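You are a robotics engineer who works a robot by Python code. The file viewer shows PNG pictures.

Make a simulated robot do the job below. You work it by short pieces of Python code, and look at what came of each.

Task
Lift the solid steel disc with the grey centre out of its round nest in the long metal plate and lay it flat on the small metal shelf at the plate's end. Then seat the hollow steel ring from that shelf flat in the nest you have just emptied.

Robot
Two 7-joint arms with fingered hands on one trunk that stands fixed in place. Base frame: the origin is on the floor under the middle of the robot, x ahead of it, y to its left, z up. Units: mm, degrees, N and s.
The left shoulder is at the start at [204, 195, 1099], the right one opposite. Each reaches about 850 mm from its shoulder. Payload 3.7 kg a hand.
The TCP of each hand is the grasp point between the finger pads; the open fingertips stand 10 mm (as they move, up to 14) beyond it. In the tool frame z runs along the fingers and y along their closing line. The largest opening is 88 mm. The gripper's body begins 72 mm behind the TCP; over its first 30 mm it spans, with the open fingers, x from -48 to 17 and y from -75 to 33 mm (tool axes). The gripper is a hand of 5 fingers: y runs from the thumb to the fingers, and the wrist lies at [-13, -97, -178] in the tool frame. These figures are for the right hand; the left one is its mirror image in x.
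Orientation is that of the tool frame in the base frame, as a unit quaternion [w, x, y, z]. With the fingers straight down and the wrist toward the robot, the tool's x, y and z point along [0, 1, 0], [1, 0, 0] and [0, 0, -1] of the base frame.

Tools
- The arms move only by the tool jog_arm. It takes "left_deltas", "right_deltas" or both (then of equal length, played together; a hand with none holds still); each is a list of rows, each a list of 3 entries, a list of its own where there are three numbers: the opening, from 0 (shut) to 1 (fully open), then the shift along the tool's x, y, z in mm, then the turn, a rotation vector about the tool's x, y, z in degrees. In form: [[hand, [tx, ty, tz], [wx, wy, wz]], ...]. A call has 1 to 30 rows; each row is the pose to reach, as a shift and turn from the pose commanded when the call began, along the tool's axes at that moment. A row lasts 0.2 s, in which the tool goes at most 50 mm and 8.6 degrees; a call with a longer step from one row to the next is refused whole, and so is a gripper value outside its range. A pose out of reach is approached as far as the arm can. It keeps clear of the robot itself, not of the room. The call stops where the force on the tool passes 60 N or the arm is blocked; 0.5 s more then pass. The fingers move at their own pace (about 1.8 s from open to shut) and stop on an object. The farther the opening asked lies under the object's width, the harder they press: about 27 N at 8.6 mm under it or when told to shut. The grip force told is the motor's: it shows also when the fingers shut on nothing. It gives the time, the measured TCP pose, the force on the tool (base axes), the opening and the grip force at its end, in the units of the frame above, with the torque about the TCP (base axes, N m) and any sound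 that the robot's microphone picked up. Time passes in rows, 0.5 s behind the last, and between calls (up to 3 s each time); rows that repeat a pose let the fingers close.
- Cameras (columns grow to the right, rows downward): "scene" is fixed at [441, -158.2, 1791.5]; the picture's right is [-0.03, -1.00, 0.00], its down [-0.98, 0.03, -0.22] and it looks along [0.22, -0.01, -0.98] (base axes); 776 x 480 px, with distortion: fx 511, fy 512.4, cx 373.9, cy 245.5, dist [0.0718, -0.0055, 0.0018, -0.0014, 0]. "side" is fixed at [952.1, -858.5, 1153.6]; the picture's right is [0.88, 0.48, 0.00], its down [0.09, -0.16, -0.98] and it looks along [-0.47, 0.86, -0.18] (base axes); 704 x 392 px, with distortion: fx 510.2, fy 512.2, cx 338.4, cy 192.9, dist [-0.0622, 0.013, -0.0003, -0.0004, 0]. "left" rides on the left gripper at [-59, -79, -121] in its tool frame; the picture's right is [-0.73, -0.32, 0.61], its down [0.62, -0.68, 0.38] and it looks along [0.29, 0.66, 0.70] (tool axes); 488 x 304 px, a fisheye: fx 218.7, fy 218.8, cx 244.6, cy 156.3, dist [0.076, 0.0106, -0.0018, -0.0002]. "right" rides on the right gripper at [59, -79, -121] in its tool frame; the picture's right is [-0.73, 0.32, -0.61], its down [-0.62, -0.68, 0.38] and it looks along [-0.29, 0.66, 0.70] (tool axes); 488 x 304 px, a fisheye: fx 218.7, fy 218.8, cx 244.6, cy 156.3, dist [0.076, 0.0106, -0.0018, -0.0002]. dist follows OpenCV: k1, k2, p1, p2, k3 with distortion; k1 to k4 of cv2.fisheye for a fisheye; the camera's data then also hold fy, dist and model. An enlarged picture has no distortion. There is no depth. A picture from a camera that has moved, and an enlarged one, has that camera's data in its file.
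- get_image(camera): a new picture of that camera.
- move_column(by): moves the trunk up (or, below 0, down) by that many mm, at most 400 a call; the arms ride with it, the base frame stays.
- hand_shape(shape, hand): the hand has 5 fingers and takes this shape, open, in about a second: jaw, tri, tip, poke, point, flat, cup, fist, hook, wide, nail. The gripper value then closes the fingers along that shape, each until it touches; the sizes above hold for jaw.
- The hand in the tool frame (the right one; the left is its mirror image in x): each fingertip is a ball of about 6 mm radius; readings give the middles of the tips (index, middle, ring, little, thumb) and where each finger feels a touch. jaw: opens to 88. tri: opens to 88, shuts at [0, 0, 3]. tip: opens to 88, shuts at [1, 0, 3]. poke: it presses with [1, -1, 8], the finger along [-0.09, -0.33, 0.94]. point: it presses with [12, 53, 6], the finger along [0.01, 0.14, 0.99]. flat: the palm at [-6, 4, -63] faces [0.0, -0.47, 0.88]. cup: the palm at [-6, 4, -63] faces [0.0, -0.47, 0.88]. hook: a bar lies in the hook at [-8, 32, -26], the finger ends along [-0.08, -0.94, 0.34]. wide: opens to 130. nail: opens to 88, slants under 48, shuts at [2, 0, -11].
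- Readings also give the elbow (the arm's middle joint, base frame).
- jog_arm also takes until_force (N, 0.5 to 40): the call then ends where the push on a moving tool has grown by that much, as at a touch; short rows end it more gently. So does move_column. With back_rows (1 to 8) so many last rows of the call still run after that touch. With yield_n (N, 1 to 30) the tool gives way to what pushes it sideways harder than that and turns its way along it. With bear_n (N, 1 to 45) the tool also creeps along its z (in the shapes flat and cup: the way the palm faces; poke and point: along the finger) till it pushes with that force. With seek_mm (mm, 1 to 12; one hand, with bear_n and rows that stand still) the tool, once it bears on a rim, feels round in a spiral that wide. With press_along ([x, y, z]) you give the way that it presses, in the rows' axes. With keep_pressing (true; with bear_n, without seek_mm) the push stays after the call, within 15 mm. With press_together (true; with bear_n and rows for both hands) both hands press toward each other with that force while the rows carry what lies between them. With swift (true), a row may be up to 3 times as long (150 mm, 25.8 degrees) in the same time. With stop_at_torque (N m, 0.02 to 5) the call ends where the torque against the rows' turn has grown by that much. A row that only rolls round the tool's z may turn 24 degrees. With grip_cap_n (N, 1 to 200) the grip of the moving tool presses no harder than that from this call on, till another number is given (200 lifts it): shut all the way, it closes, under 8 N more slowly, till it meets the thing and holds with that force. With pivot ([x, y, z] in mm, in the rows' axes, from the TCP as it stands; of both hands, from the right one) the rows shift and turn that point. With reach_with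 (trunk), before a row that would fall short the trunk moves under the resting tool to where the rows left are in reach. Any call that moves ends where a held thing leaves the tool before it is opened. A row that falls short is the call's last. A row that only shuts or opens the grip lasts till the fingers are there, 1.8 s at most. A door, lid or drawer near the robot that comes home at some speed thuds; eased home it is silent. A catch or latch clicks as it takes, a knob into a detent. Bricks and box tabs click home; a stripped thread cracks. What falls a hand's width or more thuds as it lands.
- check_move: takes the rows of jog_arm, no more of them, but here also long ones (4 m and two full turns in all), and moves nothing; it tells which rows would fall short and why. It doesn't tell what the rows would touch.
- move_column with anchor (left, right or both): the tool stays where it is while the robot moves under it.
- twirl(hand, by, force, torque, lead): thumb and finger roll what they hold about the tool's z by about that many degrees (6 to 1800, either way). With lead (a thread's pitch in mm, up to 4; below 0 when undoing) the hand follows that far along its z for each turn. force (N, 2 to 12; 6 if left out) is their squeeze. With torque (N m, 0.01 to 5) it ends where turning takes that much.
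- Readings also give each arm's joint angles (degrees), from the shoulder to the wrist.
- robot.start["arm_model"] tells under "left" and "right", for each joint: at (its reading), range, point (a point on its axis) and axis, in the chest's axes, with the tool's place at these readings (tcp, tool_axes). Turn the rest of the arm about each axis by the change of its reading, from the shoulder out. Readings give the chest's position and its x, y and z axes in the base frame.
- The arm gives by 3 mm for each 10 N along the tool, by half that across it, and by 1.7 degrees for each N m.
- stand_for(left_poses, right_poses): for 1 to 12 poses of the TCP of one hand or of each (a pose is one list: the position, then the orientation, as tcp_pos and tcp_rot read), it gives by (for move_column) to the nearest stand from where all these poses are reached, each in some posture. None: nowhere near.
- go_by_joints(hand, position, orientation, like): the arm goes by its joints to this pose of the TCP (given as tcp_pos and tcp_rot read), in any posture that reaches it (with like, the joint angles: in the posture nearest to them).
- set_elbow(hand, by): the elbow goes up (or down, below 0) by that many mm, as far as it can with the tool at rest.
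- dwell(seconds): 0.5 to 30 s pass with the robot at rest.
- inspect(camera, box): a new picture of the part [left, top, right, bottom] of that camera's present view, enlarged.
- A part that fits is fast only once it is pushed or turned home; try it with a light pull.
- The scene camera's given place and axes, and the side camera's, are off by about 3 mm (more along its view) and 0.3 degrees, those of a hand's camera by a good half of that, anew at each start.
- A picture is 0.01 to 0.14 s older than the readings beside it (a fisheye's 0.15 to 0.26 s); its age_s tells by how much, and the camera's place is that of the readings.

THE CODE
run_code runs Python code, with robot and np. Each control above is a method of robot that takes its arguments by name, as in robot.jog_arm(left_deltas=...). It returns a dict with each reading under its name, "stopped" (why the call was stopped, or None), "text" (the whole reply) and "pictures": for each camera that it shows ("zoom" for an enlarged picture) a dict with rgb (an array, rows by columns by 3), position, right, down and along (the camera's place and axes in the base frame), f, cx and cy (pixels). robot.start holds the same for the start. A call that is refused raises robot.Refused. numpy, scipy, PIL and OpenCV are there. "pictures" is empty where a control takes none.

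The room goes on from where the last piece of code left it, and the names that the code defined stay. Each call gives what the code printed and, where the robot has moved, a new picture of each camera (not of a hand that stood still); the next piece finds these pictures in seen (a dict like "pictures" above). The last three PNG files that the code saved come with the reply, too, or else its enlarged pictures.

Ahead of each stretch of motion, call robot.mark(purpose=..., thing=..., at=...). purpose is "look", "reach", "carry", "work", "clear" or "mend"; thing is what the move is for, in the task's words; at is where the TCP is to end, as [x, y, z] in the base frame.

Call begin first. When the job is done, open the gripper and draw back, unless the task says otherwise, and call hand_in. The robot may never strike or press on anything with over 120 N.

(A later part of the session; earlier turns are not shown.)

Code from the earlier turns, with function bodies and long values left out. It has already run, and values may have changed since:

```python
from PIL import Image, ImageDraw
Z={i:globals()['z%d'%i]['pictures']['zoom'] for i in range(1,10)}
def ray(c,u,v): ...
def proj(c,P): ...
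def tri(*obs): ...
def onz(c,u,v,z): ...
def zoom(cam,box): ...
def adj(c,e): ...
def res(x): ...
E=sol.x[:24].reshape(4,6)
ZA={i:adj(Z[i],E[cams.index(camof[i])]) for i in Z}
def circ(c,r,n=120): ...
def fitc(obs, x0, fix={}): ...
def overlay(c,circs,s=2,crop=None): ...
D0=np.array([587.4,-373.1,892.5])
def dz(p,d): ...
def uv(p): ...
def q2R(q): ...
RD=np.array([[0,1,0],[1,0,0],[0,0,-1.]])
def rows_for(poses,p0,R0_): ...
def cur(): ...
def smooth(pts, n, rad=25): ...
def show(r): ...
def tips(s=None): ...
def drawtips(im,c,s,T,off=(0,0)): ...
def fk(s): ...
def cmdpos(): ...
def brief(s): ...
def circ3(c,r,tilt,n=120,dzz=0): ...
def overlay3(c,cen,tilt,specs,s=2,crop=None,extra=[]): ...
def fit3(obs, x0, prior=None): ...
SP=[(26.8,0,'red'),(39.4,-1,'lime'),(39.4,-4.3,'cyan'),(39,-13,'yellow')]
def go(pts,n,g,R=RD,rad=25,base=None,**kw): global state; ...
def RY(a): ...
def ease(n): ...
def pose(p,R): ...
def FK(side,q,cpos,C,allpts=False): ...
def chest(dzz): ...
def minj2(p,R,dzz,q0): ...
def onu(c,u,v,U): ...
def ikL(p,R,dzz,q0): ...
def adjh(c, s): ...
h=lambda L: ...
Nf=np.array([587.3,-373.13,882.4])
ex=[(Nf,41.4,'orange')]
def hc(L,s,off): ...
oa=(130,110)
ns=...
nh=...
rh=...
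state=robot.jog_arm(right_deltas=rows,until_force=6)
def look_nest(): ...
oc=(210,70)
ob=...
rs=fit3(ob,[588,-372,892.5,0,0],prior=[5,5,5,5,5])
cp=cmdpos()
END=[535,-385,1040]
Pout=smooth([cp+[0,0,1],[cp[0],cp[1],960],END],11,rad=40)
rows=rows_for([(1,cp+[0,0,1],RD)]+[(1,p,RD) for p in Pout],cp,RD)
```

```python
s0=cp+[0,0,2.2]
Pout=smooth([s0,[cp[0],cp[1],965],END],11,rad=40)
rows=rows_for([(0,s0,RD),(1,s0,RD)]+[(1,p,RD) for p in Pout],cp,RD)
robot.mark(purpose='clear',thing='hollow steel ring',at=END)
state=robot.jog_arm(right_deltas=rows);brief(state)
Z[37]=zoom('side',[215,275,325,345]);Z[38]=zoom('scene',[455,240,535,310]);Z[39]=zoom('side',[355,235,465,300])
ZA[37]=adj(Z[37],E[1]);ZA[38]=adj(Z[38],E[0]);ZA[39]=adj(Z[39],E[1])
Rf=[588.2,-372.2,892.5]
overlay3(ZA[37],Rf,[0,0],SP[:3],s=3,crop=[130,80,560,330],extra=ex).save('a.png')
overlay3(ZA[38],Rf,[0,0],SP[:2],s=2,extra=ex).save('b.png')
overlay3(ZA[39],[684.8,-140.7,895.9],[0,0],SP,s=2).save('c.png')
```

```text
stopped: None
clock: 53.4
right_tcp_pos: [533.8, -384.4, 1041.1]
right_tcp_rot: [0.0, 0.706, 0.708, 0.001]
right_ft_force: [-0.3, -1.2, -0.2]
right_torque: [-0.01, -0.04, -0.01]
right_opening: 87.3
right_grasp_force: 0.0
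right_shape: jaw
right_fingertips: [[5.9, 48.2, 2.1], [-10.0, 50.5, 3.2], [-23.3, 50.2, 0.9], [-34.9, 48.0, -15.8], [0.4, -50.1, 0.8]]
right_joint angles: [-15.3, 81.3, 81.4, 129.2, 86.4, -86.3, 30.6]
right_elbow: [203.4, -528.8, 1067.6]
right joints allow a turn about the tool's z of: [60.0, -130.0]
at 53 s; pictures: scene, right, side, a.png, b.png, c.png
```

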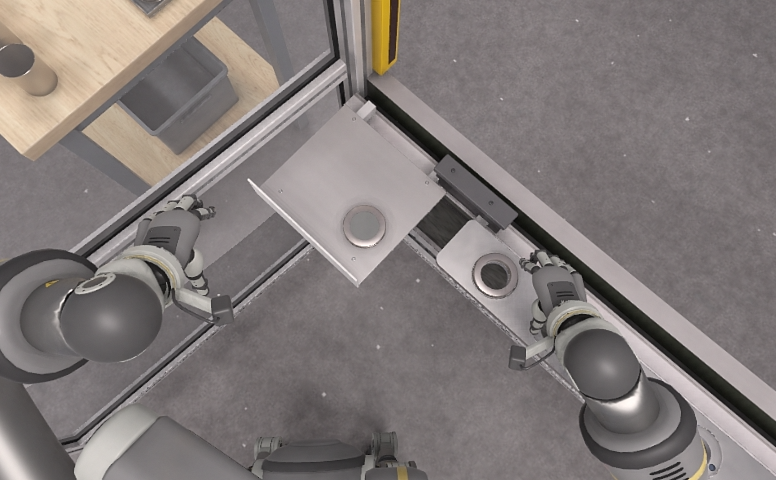

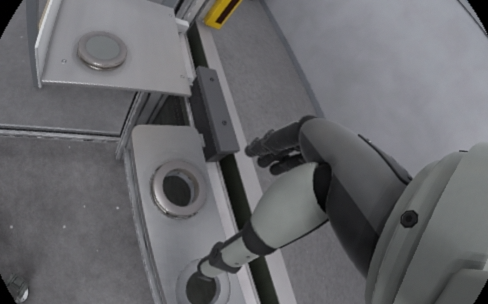

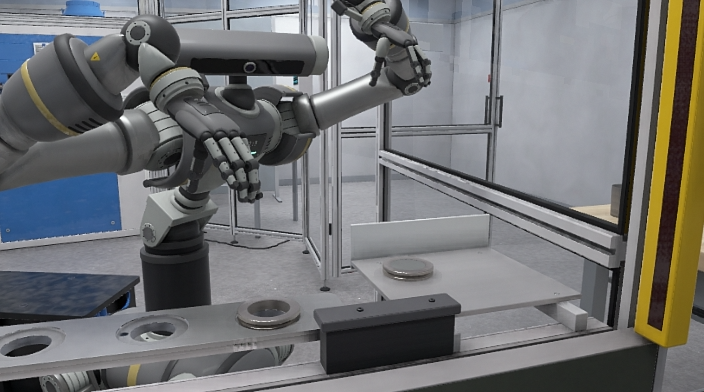

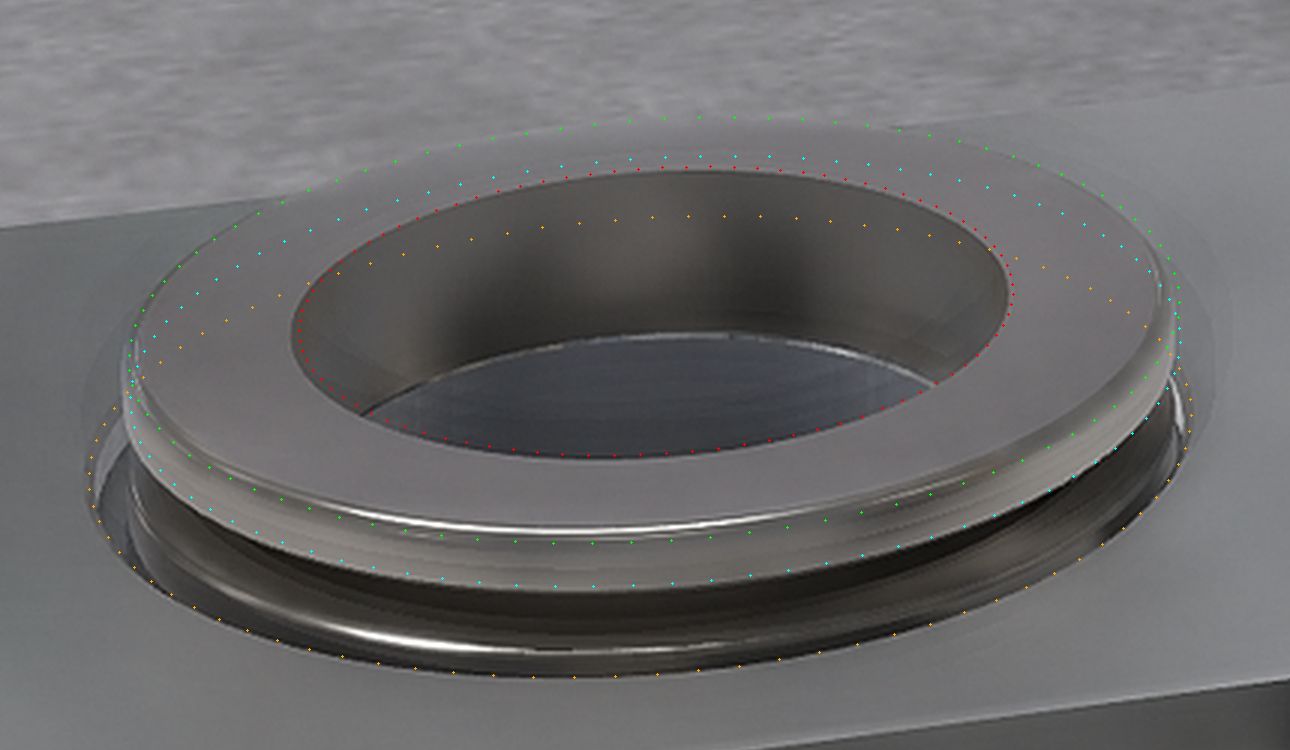

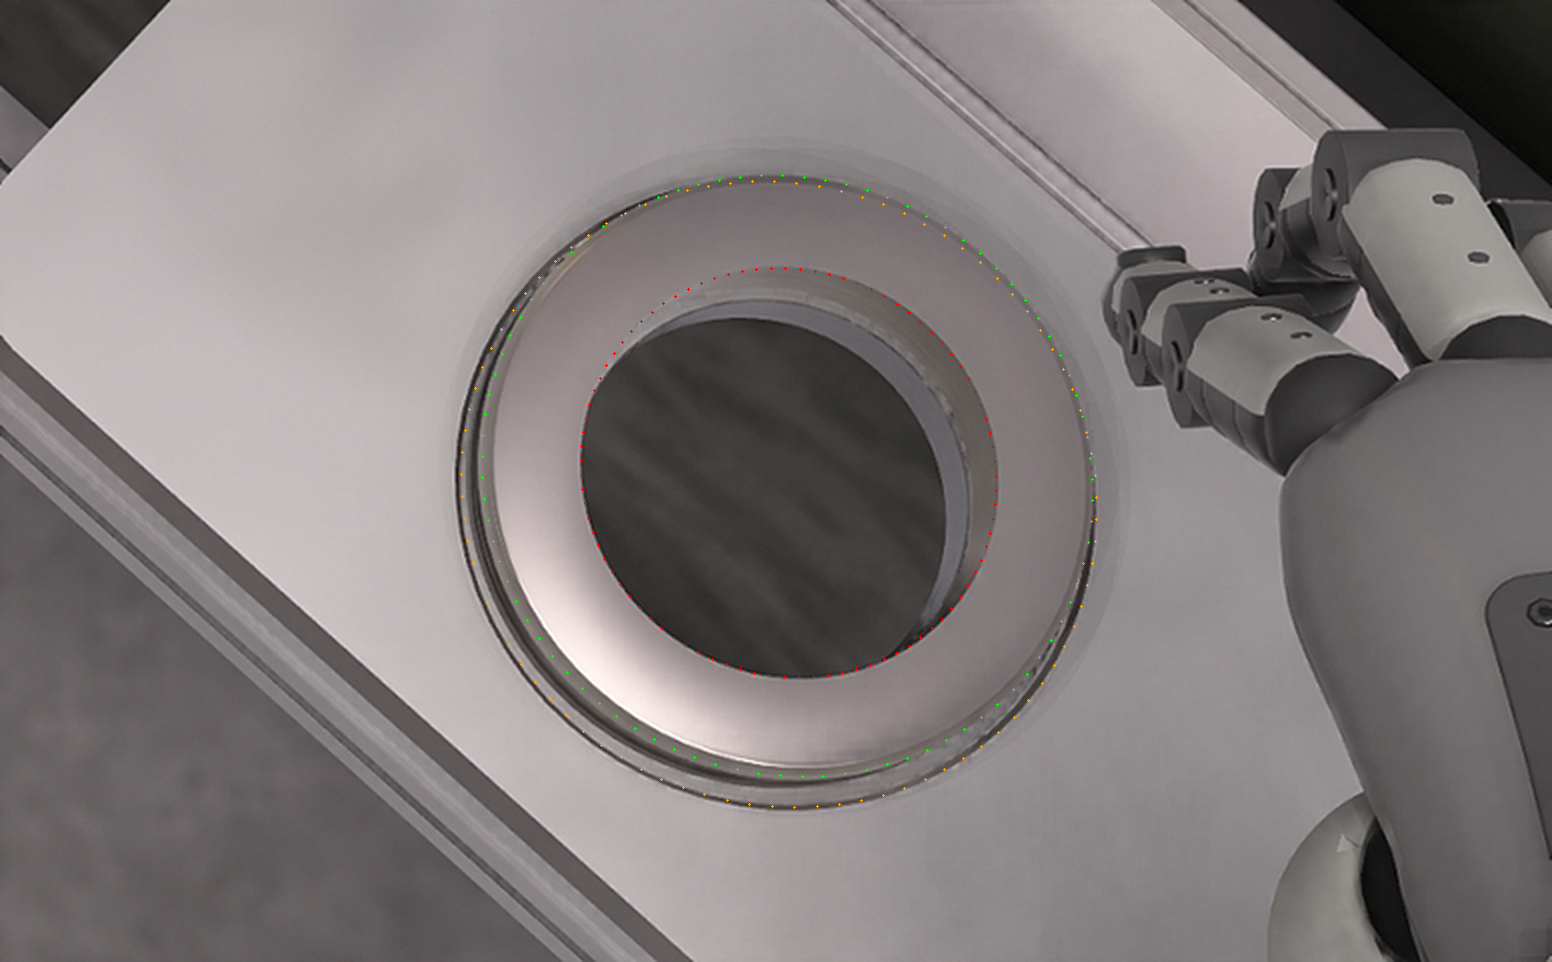

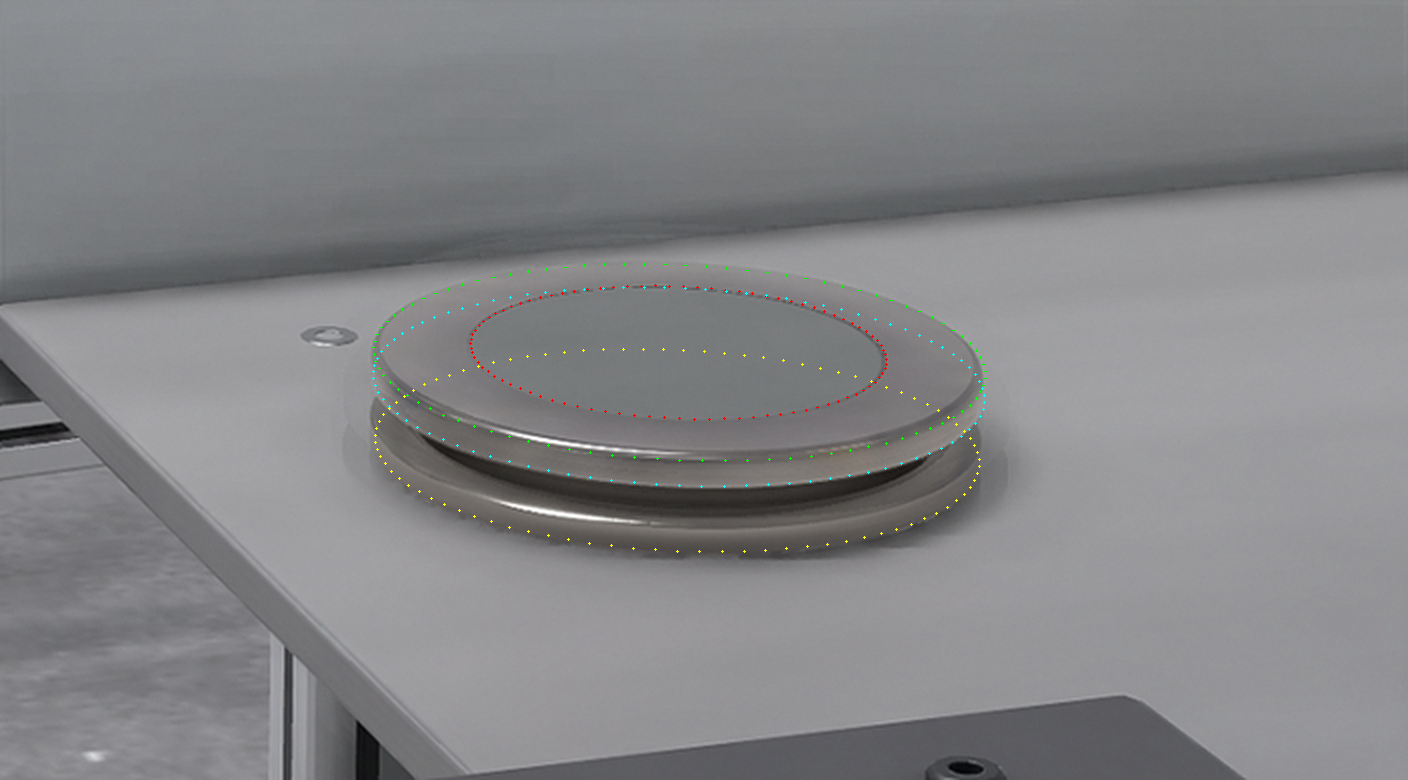

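Request:
hand_in()

```text
Handed in.
```

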